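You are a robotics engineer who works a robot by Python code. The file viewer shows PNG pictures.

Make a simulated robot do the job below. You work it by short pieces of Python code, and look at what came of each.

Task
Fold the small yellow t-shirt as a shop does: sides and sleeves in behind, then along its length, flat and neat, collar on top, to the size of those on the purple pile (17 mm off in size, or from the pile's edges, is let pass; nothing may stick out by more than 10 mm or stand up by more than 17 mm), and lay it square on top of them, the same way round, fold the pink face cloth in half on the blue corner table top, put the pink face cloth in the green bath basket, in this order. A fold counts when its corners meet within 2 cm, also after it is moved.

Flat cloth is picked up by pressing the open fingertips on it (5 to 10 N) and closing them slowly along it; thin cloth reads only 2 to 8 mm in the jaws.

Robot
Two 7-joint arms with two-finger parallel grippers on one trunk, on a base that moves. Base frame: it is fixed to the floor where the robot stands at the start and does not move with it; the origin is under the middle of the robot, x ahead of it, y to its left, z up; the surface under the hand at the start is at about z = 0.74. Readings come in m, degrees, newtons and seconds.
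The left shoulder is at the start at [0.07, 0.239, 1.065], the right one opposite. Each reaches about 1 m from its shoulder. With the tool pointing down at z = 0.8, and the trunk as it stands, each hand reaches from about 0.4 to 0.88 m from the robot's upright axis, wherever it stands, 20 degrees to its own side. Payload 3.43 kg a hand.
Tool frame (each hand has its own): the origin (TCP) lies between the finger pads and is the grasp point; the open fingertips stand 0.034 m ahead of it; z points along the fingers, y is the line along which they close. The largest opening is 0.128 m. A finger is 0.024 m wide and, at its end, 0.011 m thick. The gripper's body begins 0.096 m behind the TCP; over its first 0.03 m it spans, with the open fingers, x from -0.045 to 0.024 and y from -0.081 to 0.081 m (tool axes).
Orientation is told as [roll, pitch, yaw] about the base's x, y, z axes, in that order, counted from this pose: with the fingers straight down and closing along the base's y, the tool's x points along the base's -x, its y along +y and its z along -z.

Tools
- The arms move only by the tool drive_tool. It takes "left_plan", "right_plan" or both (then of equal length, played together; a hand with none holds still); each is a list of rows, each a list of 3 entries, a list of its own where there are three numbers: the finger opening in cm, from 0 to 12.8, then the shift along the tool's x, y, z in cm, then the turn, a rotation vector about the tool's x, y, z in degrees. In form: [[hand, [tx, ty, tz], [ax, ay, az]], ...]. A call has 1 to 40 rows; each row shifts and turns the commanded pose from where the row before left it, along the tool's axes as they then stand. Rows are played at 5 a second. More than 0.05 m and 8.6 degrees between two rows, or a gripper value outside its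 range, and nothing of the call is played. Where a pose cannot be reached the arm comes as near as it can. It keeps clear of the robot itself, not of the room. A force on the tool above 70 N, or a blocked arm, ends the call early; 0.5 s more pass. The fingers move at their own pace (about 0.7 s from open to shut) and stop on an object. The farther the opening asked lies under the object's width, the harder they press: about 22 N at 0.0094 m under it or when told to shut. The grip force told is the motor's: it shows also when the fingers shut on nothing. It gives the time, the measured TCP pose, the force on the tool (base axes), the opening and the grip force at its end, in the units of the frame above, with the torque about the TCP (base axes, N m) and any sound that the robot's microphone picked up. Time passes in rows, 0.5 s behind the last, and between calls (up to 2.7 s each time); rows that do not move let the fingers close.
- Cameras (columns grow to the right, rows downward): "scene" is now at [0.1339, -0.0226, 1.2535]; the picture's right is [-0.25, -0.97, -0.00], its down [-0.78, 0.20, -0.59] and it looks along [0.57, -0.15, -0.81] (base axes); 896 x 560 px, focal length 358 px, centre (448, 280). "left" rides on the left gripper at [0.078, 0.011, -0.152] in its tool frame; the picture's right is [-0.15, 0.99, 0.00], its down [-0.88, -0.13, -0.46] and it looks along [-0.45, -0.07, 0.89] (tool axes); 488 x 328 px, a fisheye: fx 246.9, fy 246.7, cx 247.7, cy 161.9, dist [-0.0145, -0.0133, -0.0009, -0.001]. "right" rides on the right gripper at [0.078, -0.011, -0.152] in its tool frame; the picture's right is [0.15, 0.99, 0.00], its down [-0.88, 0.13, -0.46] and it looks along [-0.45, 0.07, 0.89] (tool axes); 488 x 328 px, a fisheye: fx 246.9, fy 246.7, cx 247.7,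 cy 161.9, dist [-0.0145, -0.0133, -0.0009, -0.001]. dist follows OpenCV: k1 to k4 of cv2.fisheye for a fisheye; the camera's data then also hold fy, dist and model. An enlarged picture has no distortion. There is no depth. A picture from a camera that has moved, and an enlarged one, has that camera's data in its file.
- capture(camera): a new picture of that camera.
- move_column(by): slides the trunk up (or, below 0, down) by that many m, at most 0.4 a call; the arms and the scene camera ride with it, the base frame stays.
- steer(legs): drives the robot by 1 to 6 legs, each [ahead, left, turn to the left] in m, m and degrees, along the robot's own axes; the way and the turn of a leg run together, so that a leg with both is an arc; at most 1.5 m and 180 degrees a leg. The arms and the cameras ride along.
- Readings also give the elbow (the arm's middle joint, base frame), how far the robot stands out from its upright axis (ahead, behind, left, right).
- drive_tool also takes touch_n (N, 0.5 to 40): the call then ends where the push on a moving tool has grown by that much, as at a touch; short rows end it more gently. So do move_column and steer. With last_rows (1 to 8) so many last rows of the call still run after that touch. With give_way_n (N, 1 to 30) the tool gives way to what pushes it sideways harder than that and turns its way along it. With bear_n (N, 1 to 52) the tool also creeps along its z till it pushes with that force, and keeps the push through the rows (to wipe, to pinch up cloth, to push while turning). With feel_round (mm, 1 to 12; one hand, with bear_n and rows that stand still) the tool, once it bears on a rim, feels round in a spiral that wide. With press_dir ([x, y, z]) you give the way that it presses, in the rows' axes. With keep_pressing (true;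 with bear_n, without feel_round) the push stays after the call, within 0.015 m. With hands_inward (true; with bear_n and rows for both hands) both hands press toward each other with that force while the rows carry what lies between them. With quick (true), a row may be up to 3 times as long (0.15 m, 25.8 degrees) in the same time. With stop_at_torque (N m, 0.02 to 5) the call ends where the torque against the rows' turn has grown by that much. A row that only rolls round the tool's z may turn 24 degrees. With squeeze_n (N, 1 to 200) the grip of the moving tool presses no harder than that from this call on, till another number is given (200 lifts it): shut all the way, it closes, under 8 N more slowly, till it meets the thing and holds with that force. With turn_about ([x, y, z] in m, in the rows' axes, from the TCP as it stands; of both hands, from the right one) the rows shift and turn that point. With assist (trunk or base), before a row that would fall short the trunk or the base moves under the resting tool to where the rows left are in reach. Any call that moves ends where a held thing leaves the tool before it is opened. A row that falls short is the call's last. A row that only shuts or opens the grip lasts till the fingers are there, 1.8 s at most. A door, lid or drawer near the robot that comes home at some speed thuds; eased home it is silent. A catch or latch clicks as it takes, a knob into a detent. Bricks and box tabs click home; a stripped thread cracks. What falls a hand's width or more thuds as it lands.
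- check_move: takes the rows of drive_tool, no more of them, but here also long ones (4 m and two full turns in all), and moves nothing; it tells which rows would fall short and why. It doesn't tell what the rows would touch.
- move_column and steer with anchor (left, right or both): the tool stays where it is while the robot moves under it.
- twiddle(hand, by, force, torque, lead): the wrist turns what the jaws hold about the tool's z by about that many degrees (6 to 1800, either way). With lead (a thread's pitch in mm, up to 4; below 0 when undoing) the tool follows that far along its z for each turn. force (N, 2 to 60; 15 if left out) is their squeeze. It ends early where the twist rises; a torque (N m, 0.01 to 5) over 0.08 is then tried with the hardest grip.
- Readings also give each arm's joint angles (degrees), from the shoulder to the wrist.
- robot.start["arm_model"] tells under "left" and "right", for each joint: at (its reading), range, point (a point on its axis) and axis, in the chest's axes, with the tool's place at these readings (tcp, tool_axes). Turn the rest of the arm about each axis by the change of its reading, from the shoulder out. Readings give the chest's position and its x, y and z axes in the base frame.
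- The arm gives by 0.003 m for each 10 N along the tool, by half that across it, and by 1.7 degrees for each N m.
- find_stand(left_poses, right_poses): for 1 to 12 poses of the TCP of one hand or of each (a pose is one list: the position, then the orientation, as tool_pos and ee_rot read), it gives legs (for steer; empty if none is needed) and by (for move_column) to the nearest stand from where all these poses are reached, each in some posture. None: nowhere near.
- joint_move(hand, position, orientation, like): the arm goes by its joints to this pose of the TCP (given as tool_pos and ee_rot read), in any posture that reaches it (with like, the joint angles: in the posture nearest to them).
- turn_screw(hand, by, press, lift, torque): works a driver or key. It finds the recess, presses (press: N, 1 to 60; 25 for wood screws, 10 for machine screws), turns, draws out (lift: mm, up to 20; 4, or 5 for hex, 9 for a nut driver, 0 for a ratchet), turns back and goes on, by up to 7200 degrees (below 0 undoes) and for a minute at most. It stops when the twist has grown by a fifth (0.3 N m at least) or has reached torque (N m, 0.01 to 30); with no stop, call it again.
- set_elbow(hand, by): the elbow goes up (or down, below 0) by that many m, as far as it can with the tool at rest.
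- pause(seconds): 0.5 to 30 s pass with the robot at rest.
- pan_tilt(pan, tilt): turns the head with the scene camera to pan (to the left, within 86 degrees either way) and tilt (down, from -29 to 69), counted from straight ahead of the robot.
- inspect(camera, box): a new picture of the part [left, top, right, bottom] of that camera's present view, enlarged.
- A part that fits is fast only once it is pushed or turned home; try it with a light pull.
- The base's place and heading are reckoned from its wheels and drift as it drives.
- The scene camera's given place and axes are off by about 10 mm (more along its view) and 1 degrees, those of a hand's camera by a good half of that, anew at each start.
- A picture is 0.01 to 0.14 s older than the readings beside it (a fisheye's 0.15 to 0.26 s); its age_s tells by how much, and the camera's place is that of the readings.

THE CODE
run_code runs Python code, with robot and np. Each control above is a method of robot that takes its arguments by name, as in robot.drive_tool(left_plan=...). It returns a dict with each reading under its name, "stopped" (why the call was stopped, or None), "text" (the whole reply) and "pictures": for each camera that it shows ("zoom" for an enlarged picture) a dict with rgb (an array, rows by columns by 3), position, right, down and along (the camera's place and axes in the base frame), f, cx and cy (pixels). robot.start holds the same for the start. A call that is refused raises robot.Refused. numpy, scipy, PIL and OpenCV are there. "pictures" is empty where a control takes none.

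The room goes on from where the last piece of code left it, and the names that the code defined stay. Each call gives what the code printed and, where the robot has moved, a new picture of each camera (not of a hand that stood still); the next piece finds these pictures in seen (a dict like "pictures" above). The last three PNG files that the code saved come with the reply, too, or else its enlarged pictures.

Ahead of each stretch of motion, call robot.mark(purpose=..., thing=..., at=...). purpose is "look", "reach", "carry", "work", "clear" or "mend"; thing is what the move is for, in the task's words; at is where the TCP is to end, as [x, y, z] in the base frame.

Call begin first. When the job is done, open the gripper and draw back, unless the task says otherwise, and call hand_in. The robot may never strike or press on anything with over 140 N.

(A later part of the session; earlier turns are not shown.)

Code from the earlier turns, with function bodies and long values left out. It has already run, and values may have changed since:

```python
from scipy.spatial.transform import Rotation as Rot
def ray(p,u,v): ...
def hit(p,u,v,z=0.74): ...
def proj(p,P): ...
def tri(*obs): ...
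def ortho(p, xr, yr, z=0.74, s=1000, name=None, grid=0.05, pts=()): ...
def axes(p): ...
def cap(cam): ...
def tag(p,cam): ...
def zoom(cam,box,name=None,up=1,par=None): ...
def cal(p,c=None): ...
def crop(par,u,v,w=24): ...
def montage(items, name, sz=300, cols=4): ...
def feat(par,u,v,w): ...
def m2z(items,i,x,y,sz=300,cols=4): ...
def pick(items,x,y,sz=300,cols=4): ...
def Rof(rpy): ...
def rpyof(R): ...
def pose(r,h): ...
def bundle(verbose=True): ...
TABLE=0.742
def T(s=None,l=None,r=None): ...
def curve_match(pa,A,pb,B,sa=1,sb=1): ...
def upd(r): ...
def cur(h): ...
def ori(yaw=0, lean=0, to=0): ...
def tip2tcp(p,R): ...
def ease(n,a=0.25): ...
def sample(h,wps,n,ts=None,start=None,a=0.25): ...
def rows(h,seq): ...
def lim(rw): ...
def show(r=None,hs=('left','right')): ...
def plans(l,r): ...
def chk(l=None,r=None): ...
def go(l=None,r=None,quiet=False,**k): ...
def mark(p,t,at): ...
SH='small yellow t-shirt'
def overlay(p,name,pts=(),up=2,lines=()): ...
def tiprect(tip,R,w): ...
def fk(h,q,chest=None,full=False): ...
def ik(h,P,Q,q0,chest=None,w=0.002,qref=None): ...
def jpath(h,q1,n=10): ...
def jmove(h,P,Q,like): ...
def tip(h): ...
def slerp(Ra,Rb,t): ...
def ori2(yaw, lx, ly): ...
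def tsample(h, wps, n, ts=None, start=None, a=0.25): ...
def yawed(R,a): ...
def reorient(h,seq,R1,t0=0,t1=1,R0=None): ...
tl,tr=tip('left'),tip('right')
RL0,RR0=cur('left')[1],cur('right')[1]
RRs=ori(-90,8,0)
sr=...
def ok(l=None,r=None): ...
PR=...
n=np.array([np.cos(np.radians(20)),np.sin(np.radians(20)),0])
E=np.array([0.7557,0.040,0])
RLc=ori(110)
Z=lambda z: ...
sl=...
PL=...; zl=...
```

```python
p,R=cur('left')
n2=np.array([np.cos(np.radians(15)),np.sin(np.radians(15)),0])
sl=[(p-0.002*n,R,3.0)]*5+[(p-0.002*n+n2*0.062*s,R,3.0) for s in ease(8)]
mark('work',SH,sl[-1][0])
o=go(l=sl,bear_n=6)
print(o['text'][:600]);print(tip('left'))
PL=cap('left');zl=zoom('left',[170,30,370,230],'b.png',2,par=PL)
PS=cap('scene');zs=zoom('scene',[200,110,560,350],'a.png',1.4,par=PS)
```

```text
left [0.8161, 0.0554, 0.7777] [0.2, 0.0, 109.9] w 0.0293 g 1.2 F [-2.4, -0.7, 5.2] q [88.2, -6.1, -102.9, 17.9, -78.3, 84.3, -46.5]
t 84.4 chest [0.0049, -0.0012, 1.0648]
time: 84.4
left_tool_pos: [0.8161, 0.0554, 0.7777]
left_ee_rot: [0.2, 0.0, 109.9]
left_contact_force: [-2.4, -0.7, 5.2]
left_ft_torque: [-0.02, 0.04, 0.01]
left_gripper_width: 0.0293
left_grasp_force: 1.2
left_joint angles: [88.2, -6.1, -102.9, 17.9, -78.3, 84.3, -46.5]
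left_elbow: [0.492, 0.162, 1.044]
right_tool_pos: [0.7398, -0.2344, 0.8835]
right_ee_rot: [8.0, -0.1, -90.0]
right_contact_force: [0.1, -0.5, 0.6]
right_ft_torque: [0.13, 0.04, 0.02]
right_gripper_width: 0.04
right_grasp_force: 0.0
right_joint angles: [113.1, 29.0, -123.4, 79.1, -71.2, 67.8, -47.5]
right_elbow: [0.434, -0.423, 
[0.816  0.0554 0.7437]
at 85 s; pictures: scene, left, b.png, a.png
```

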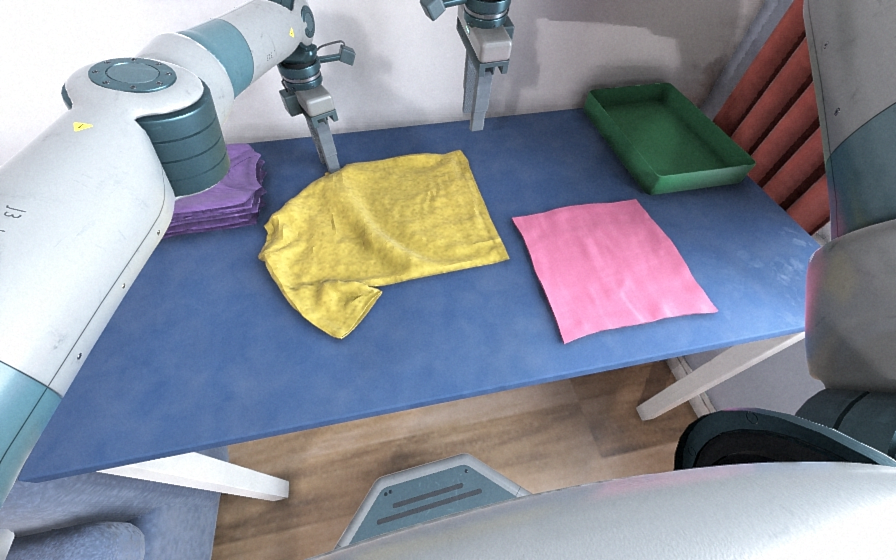

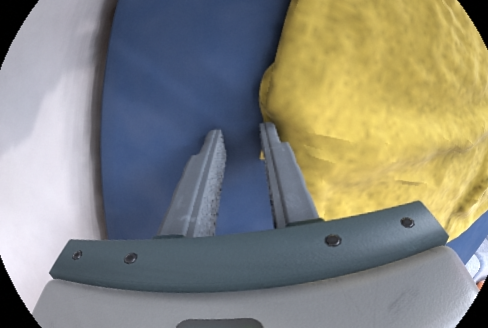

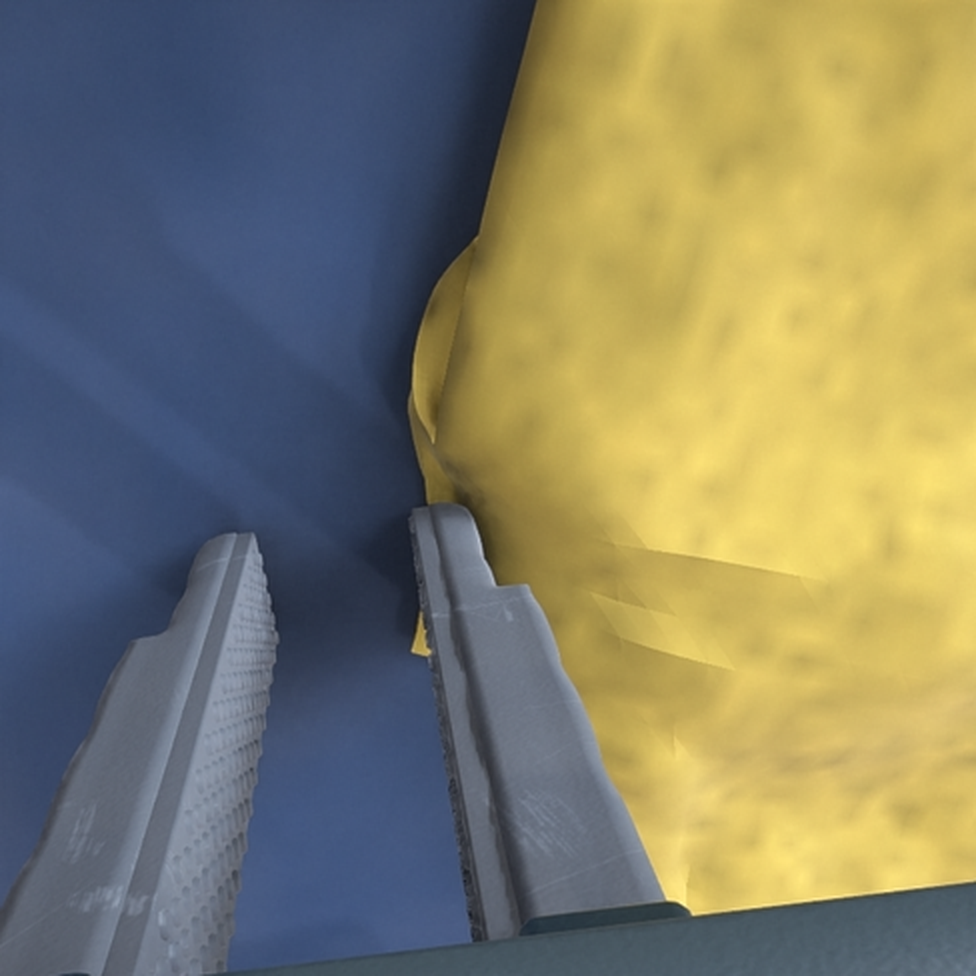

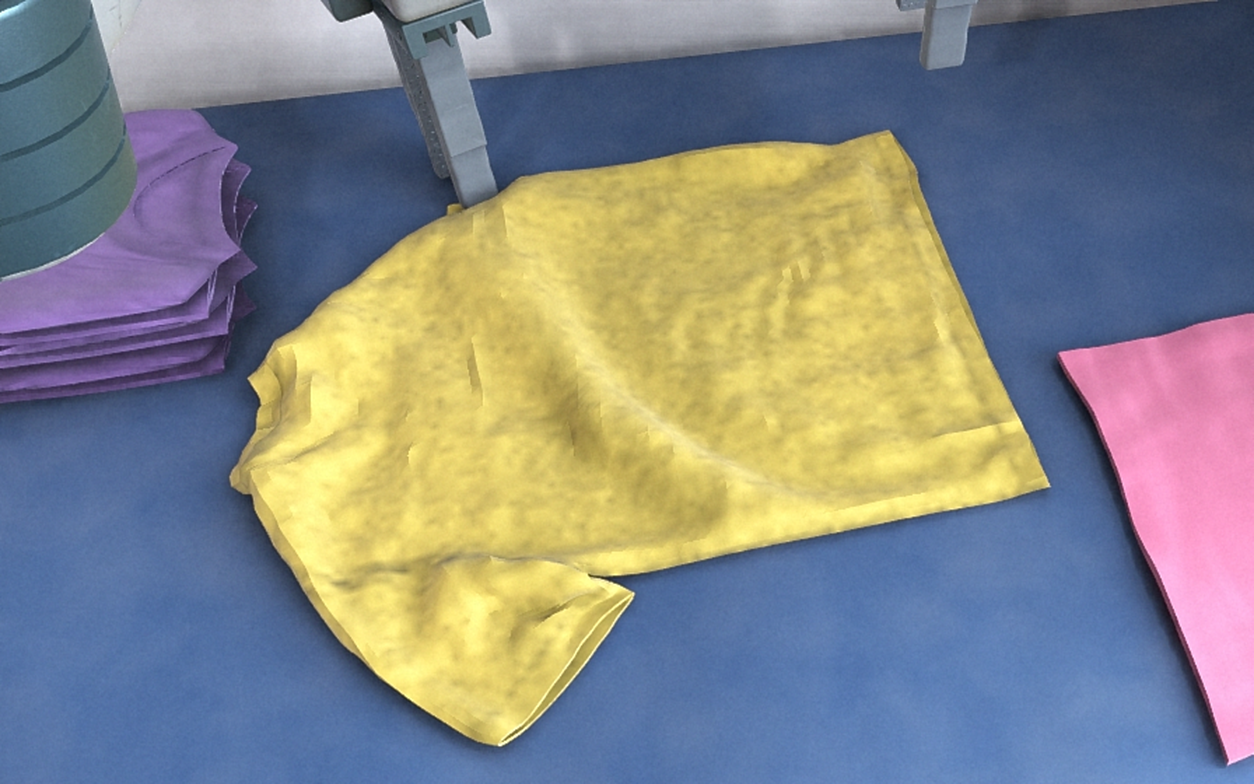

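```python
show()
PL=cap('left');PS=cap('scene');PR=cap('right')
zl2=zoom('left',[240,85,300,145],'b.png',2,par=PL)
zs2=zoom('scene',[290,140,380,200],'c.png',1.4,par=PS)
zs=zoom('scene',[200,110,560,350],None,1.4,par=PS)
ortho(cal(zs),(0.36,0.90),(-0.30,0.28),z=TABLE+.006,s=2000,name='a.png',grid=0.05);
```

```text
left [0.8161, 0.0554, 0.7777] [0.2, 0.0, 109.9] w 0.0293 g 1.2 F [-2.4, -0.7, 5.2] q [88.2, -6.1, -102.9, 17.9, -78.3, 84.3, -46.5]
right [0.7398, -0.2344, 0.8835] [8.0, -0.1, -90.0] w 0.04 g 0.0 F [0.1, -0.5, 0.6] q [113.1, 29.0, -123.4, 79.1, -71.2, 67.8, -47.5]
t 84.4 chest [0.0049, -0.0012, 1.0648]
at 89 s; pictures: b.png, c.png, a.png
```

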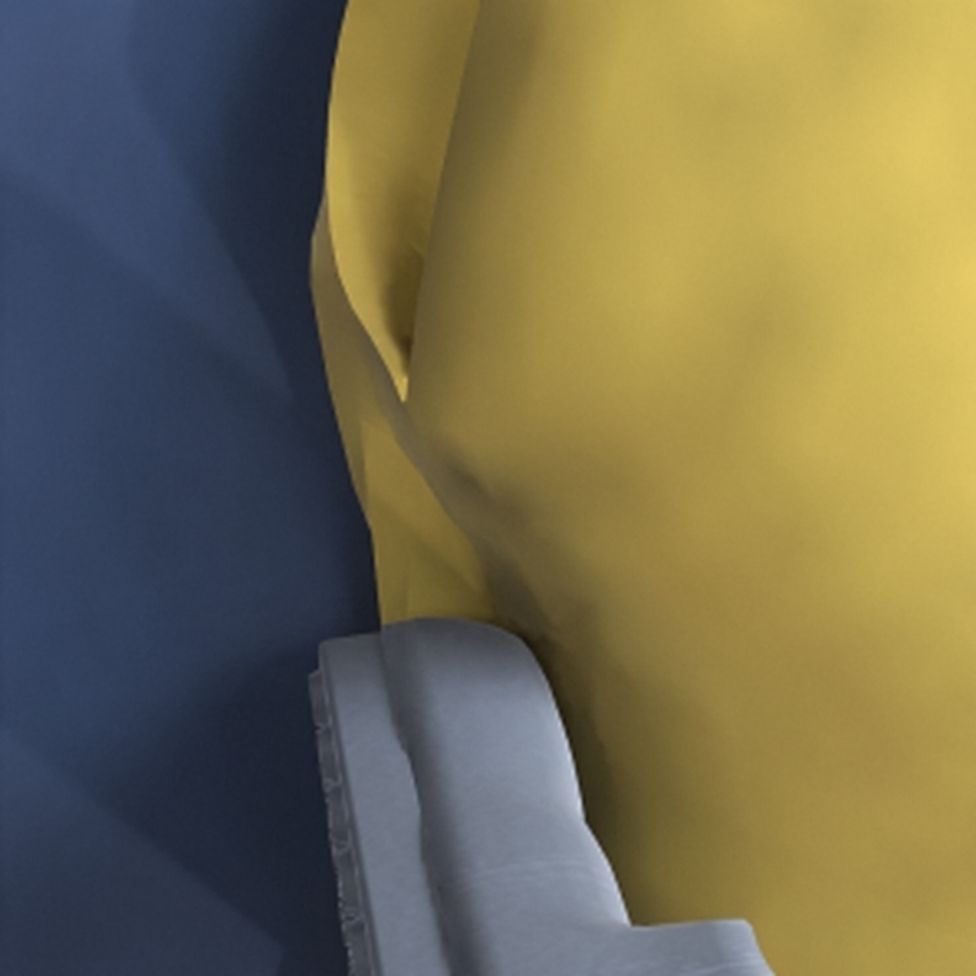

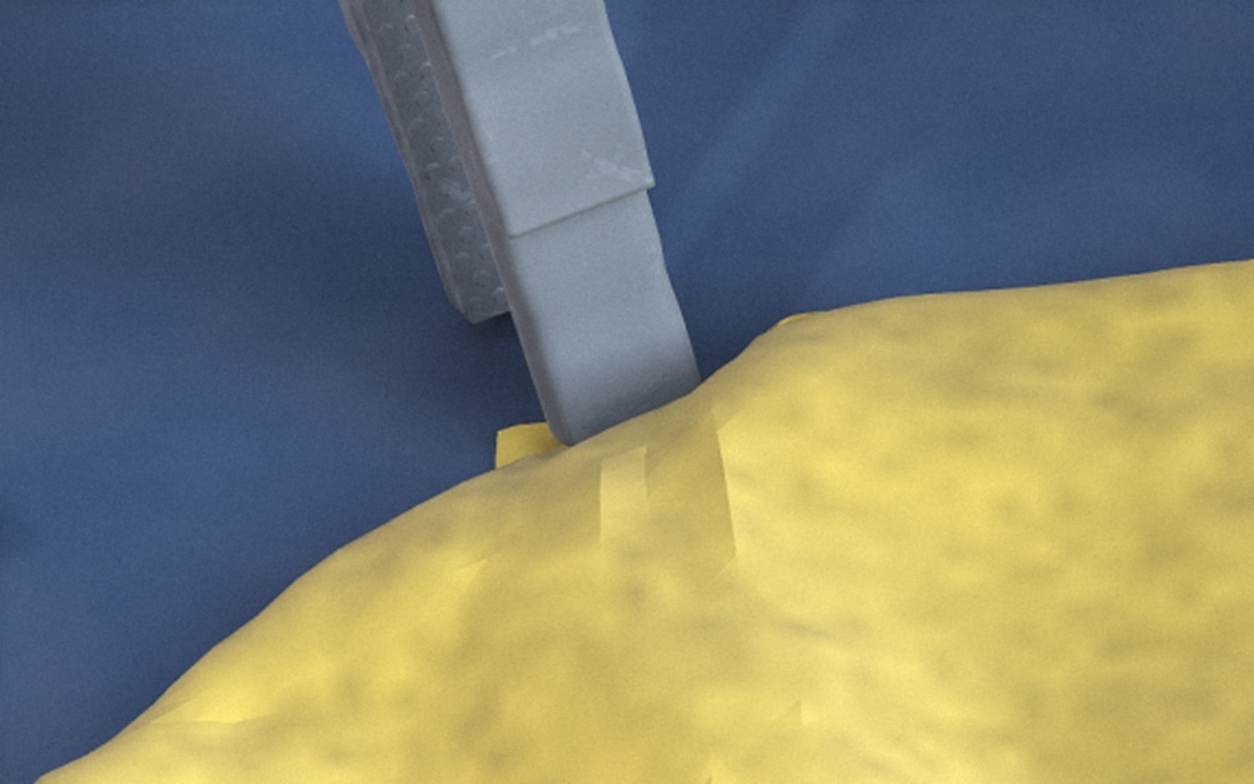

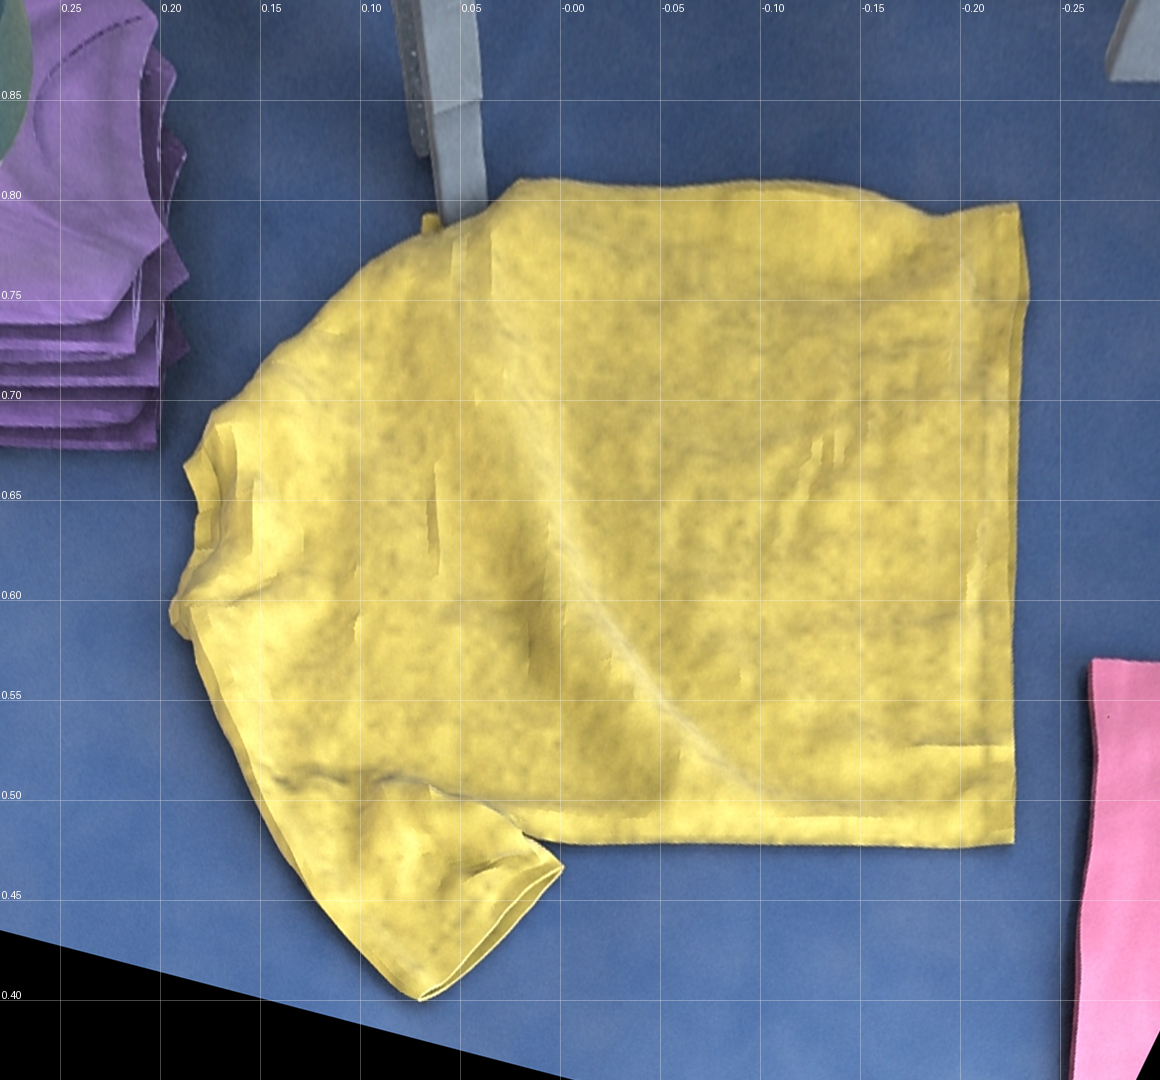

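```python
t=tip('left');R=cur('left')[1]
R1=Rot.from_euler('y',-8,degrees=True).as_matrix()@R
sl=tsample('left',[(t+[0.002,0,0.012],None,3.0),(t+[0.006,0.001,0.03],R1,3.0)],4)
if ok(sl):
    mark('mend',SH,sl[-1][0])
    go(l=sl)
    PL=cap('left');zl=zoom('left',[200,50,340,190],'b.png',2,par=PL)
    PS=cap('scene');zs2=zoom('scene',[270,130,410,220],'a.png',1.4,par=PS)
```

```text
{'left_plan': (np.float64(1.02), np.float64(3.23))} every row is in reach
left [0.818, 0.0572, 0.8046] [-7.8, 2.3, 109.8] w 0.0288 g 0.1 F [0.4, -0.4, 0.2] q [90.1, 5.1, -95.6, 44.8, -91.7, 80.0, -29.8]
t 94.0 chest [0.0057, -0.0009, 1.0648]
at 94 s; pictures: scene, left, b.png, a.png
```

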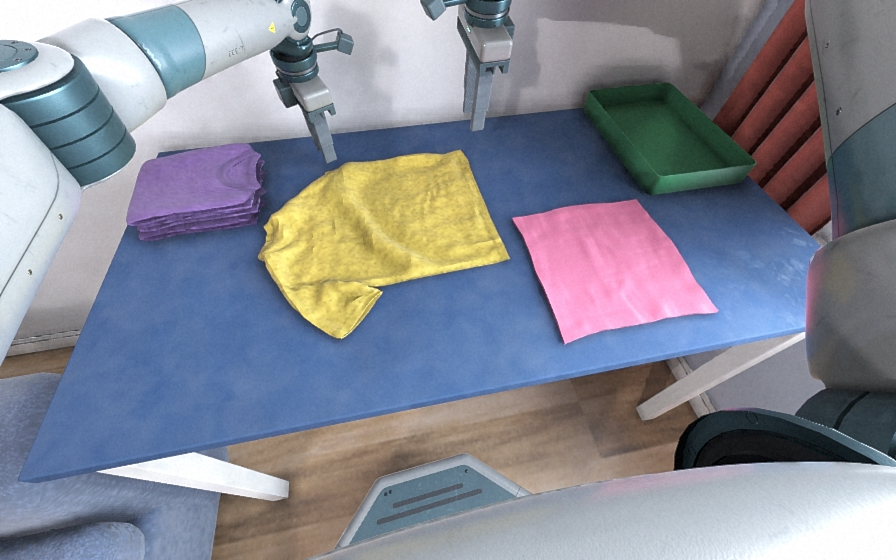

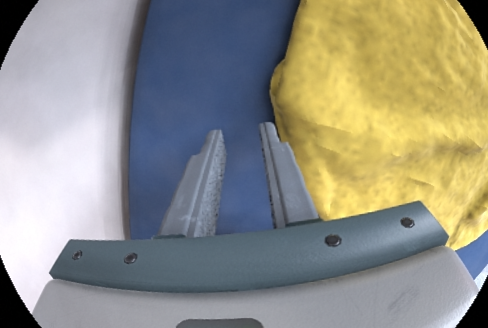

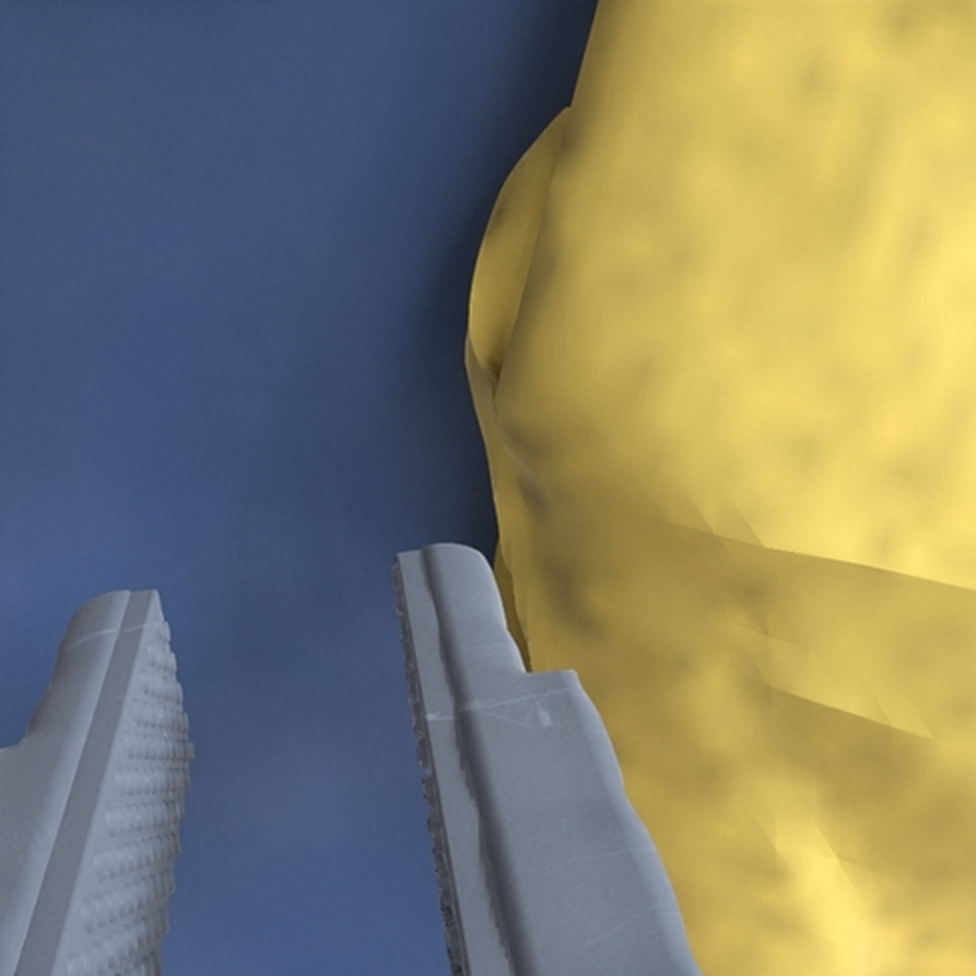

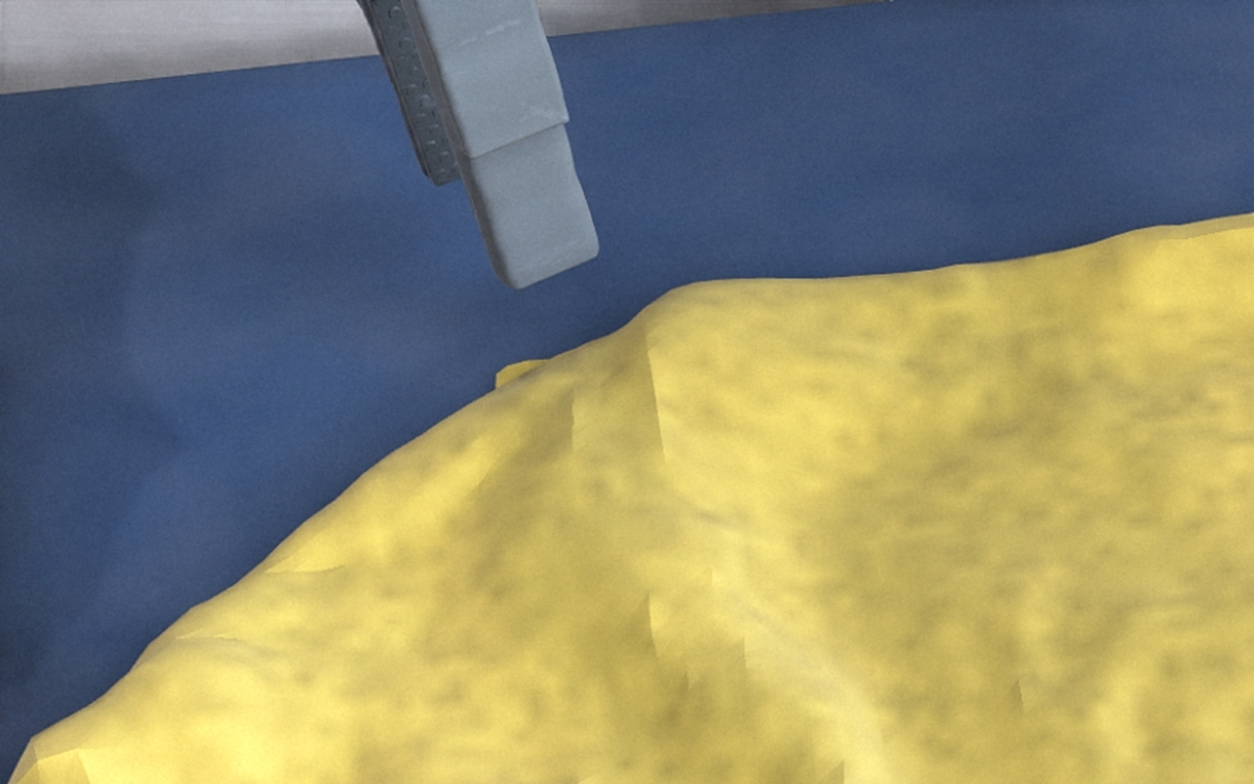

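```python
n=np.array([np.cos(np.radians(36)),np.sin(np.radians(36)),0]);E=np.array([0.760,0.092,0])
RLc=ori(126)
sl=tsample('left',[(E+0.004*n+Z(0.778),RLc,4.0),(E-0.004*n+Z(0.7485),RLc,4.0)],8,ts=[.6,1])
if ok(sl):
    mark('reach',SH,sl[-1][0])
    go(l=sl)
    PL=cap('left');zl=zoom('left',[170,50,330,210],'b.png',2,par=PL);print(tip('left'))
```

```text
{'left_plan': (np.float64(2.11), np.float64(4.57))} every row is in reach
left [0.7562, 0.0907, 0.7826] [0.0, 0.1, 125.7] w 0.0398 g 0.1 F [0.1, -0.1, 0.6] q [88.8, 13.7, -95.2, 59.6, -88.4, 84.3, -8.4]
t 96.1 chest [0.0055, -0.0006, 1.0648]
[0.7562 0.0907 0.7486]
at 96 s; pictures: scene, left, b.png
```

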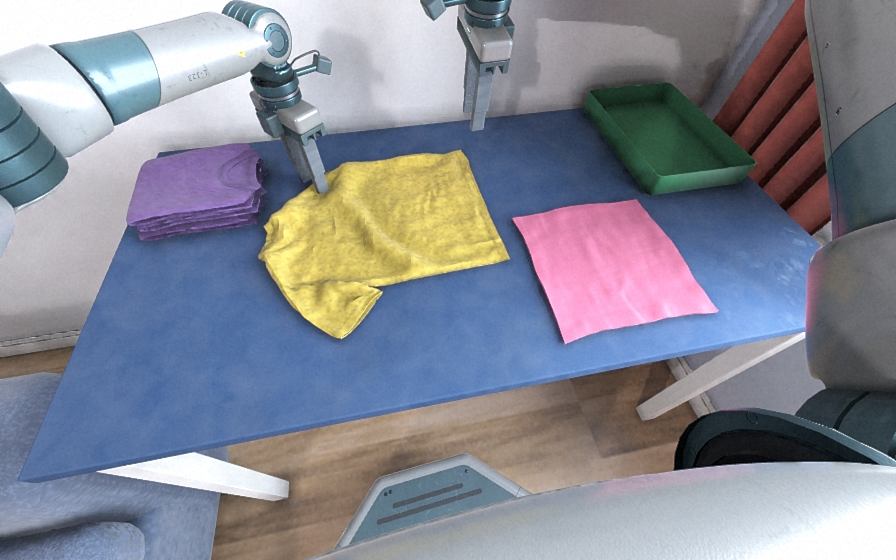

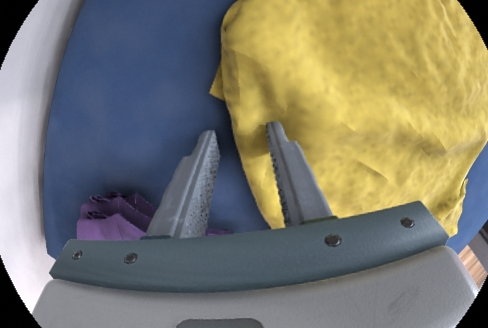

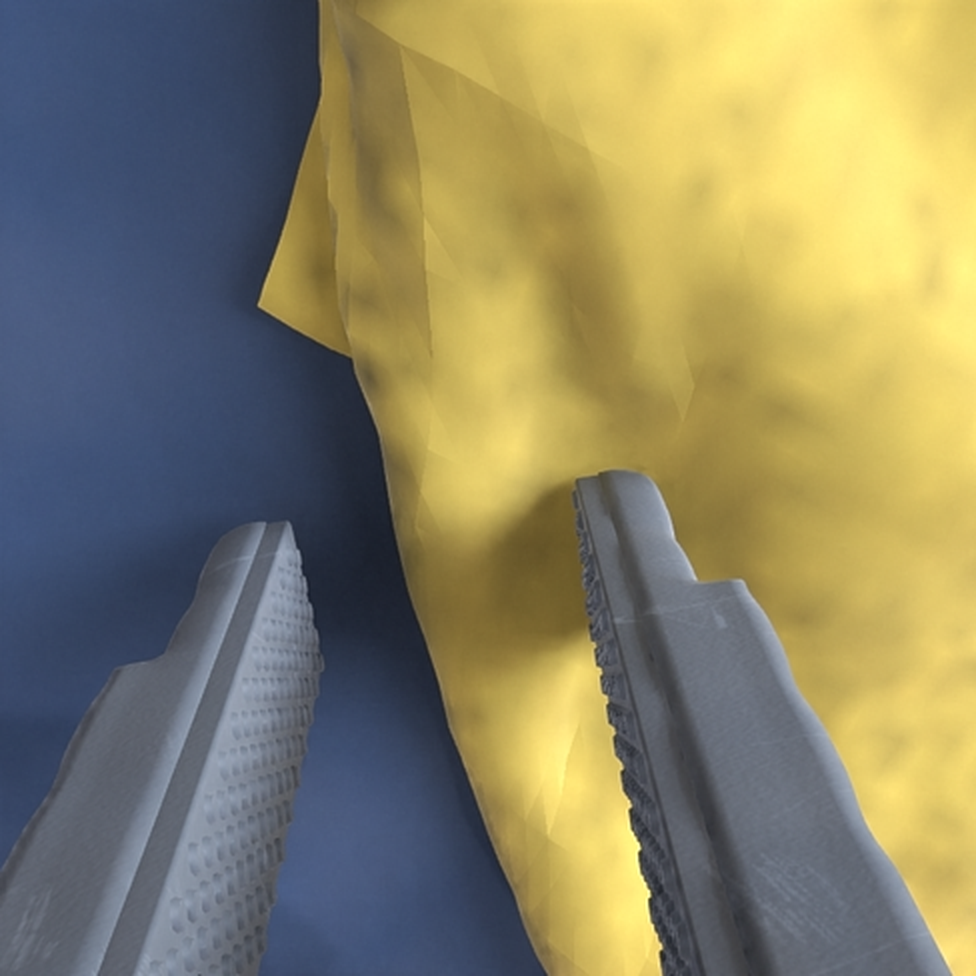

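```python
t=tip('left')
sl=[(tip2tcp(t-0.008*n*s+Z(-0.002*min(1,2*s)),RLc),RLc,4.0*(1-s)) for s in (.2,.4,.6,.8,1,1)]
t2=t-0.008*n
sl+=tsample('left',[(t2-0.008*n+Z(0.03),RLc,0),(t2-0.035*n+Z(0.065),RLc,0)],7,start=sl[-1])
mark('work',SH,sl[-1][0])
go(l=sl)
PL=cap('left');zl=zoom('left',[130,10,350,230],'b.png',2,par=PL);print(tip('left'))
PS=cap('scene');zs=zoom('scene',[200,110,560,350],'a.png',1.4,par=PS)
```

```text
left [0.7214, 0.0656, 0.8476] [0.1, 0.0, 126.3] w 0.0025 g 14.4 F [0.0, -0.3, -0.7] q [93.8, 15.0, -93.4, 69.0, -85.9, 88.9, 0.1]
t 99.2 chest [0.0055, -0.0007, 1.0647]
[0.7214 0.0656 0.8136]
at 99 s; pictures: scene, left, b.png, a.png
```

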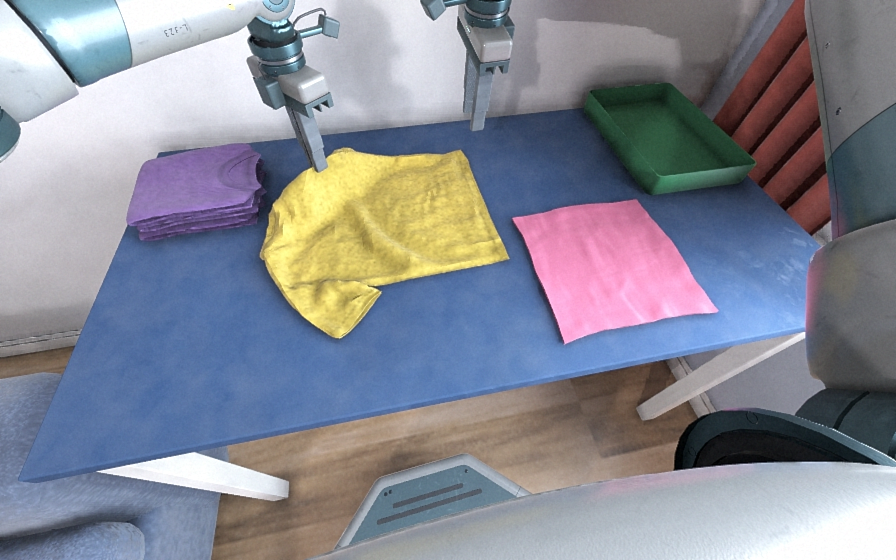

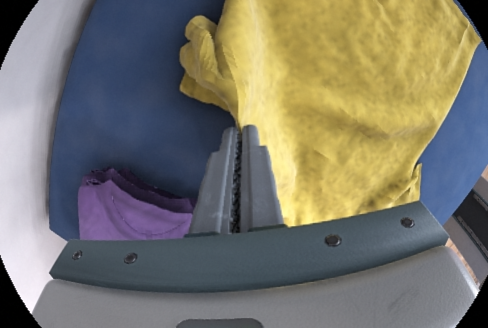

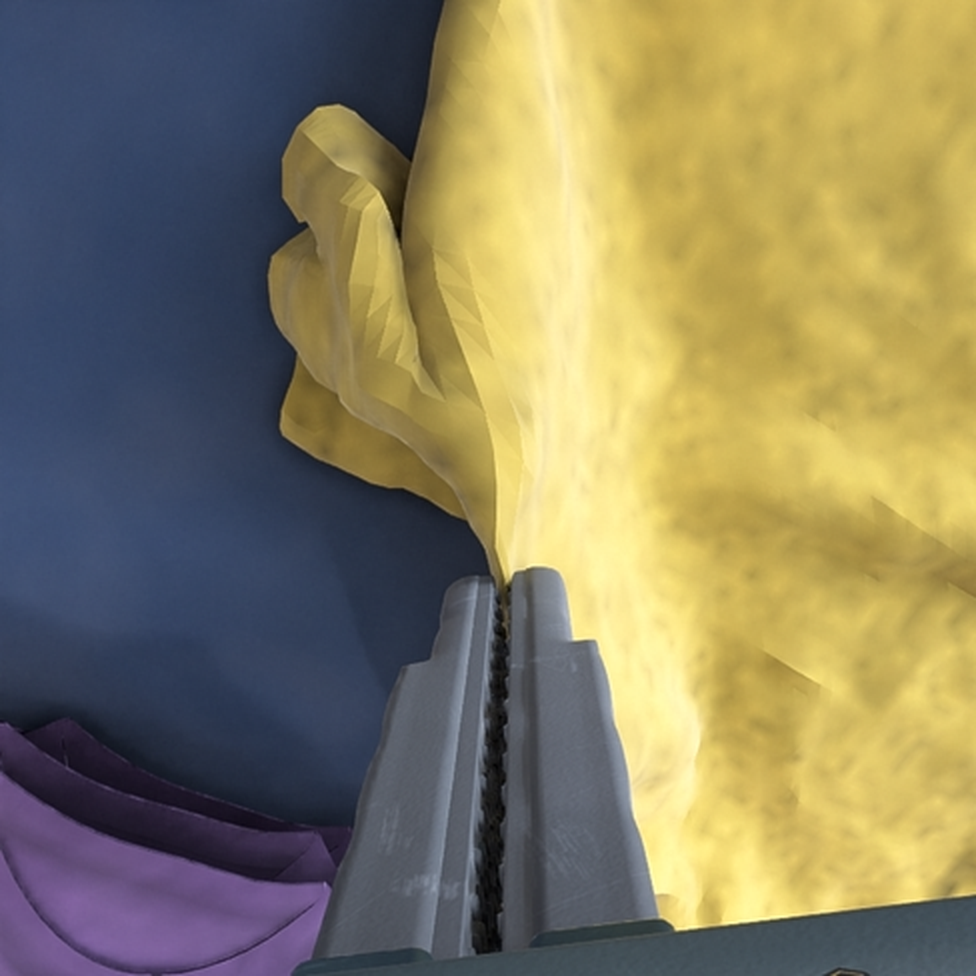

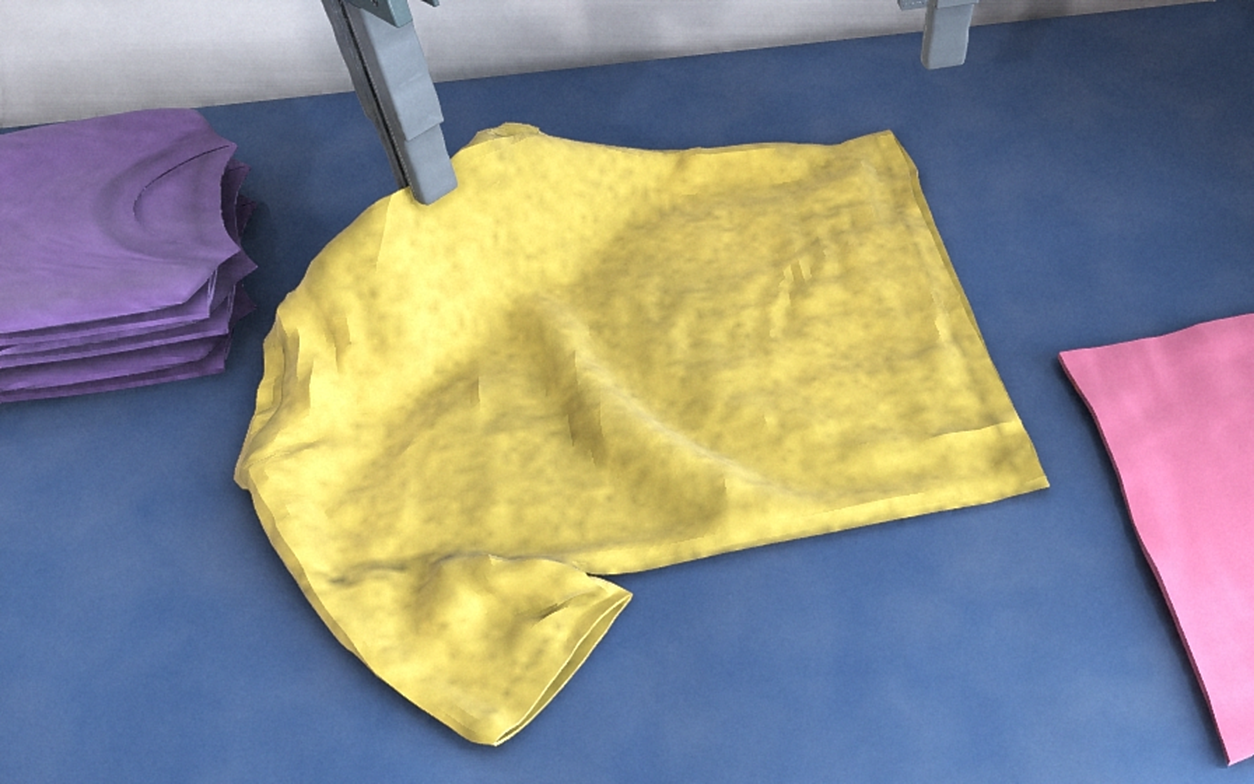

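```python
zl=zoom('left',[165,5,265,115],'b.png',2,par=PL)
cl=cal(zl)
PR=cap('right');zr=zoom('right',[190,0,310,70],'c.png',2,par=PR)
zs2=zoom('scene',[290,130,400,200],'a.png',1.4,par=PS)
```

```text
at 99 s; pictures: b.png, c.png, a.png
```

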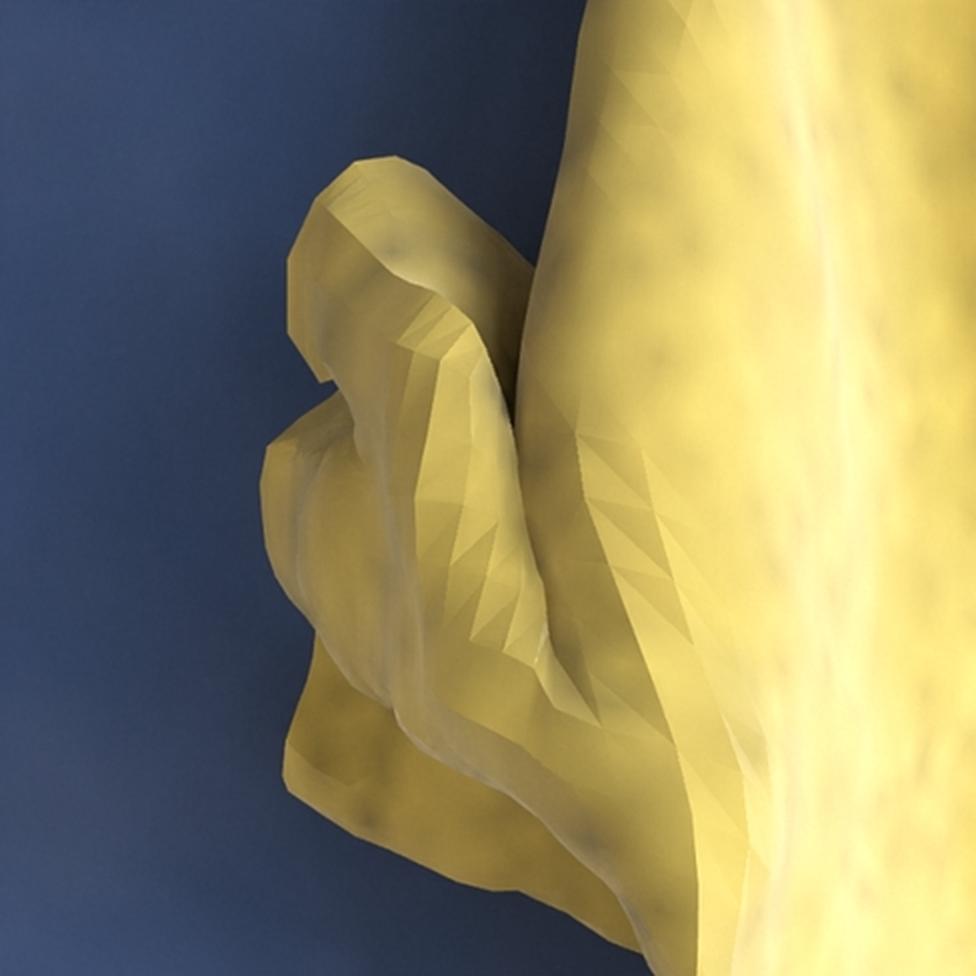

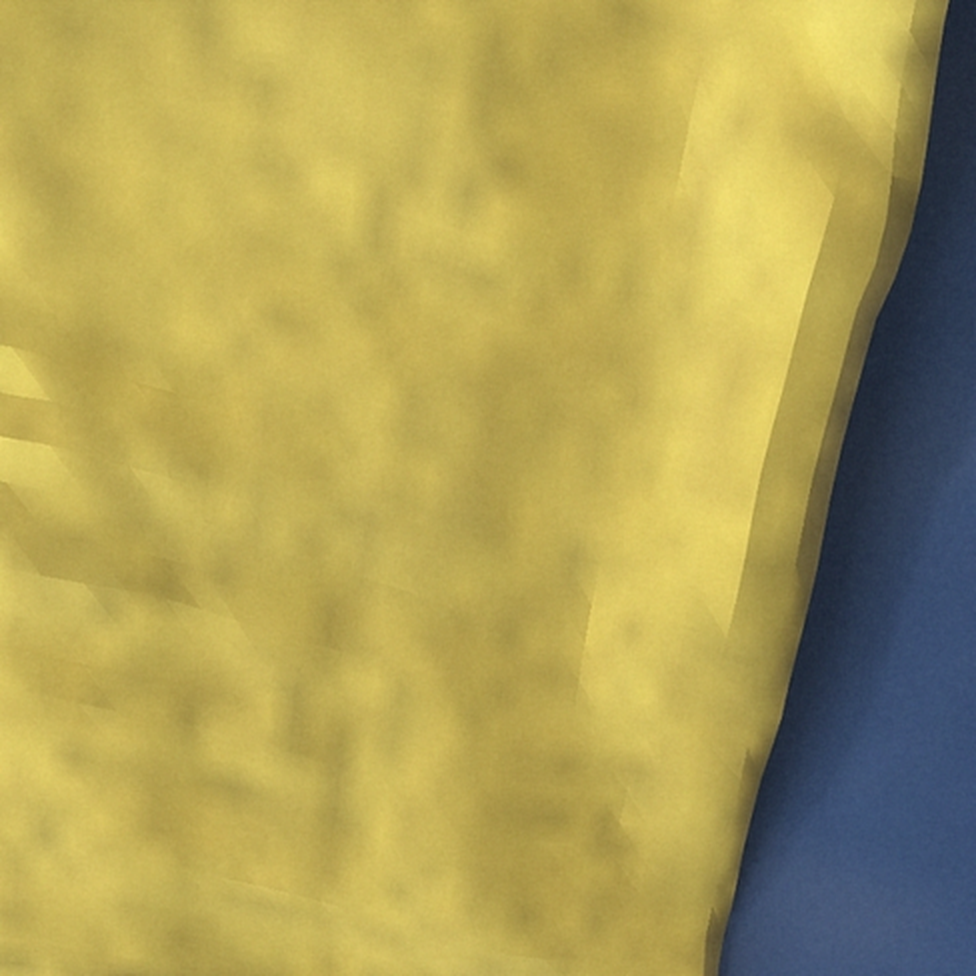

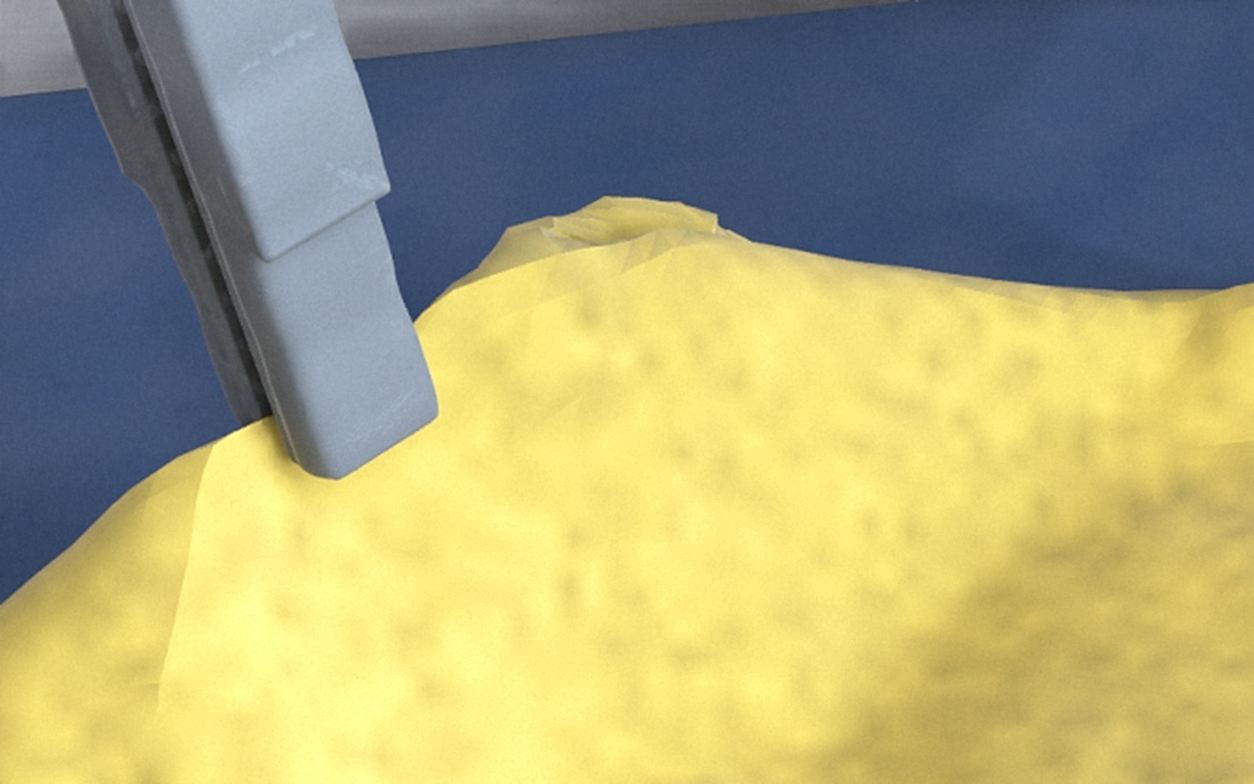

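```python
print(hit(cl,285/2,785/2,TABLE+.004),hit(cl,500/2,890/2,TABLE+.004),hit(cl,640/2,950/2,TABLE+.004),hit(cl,320/2,640/2,TABLE+.004))
t=tip('left');RLc=cur('left')[1]
t1=np.array([0.688,0.048,0.782])
sl=tsample('left',[(t1,RLc,0)],6)
sl+=[(sl[-1][0],RLc,2.0),(sl[-1][0]+[0,0,.004],RLc,2.6)]
sl+=tsample('left',[(t1+[0.004,0.004,0.04],None,3.0),([0.74,0.062,0.825],ori(110),3.4),([0.77,0.066,0.805],ori(100),3.4)],9,ts=[.3,.7,1],start=sl[-1])
if ok(sl):
    mark('work',SH,sl[5][0])
    go(l=sl)
    PL=cap('left');zl=zoom('left',[140,10,360,230],'b.png',2,par=PL);print(tip('left'))
    PS=cap('scene');zs=zoom('scene',[200,110,560,350],'a.png',1.4,par=PS)
```

```text
[0.7936 0.0683 0.746 ] [0.7593 0.0679 0.746 ] [0.7364 0.0664 0.746 ] [0.7961 0.0471 0.746 ]
{'left_plan': (np.float64(1.99), np.float64(5.53))} every row is in reach
left [0.7698, 0.0653, 0.839] [0.1, -0.2, 100.0] w 0.0345 g 0.0 F [-0.9, 0.0, 0.3] q [92.3, 8.9, -92.8, 52.4, -86.9, 89.4, -36.6]
t 103.4 chest [0.0056, -0.0008, 1.0648]
[0.7697 0.0654 0.805 ]
at 103 s; pictures: scene, left, b.png, a.png
```

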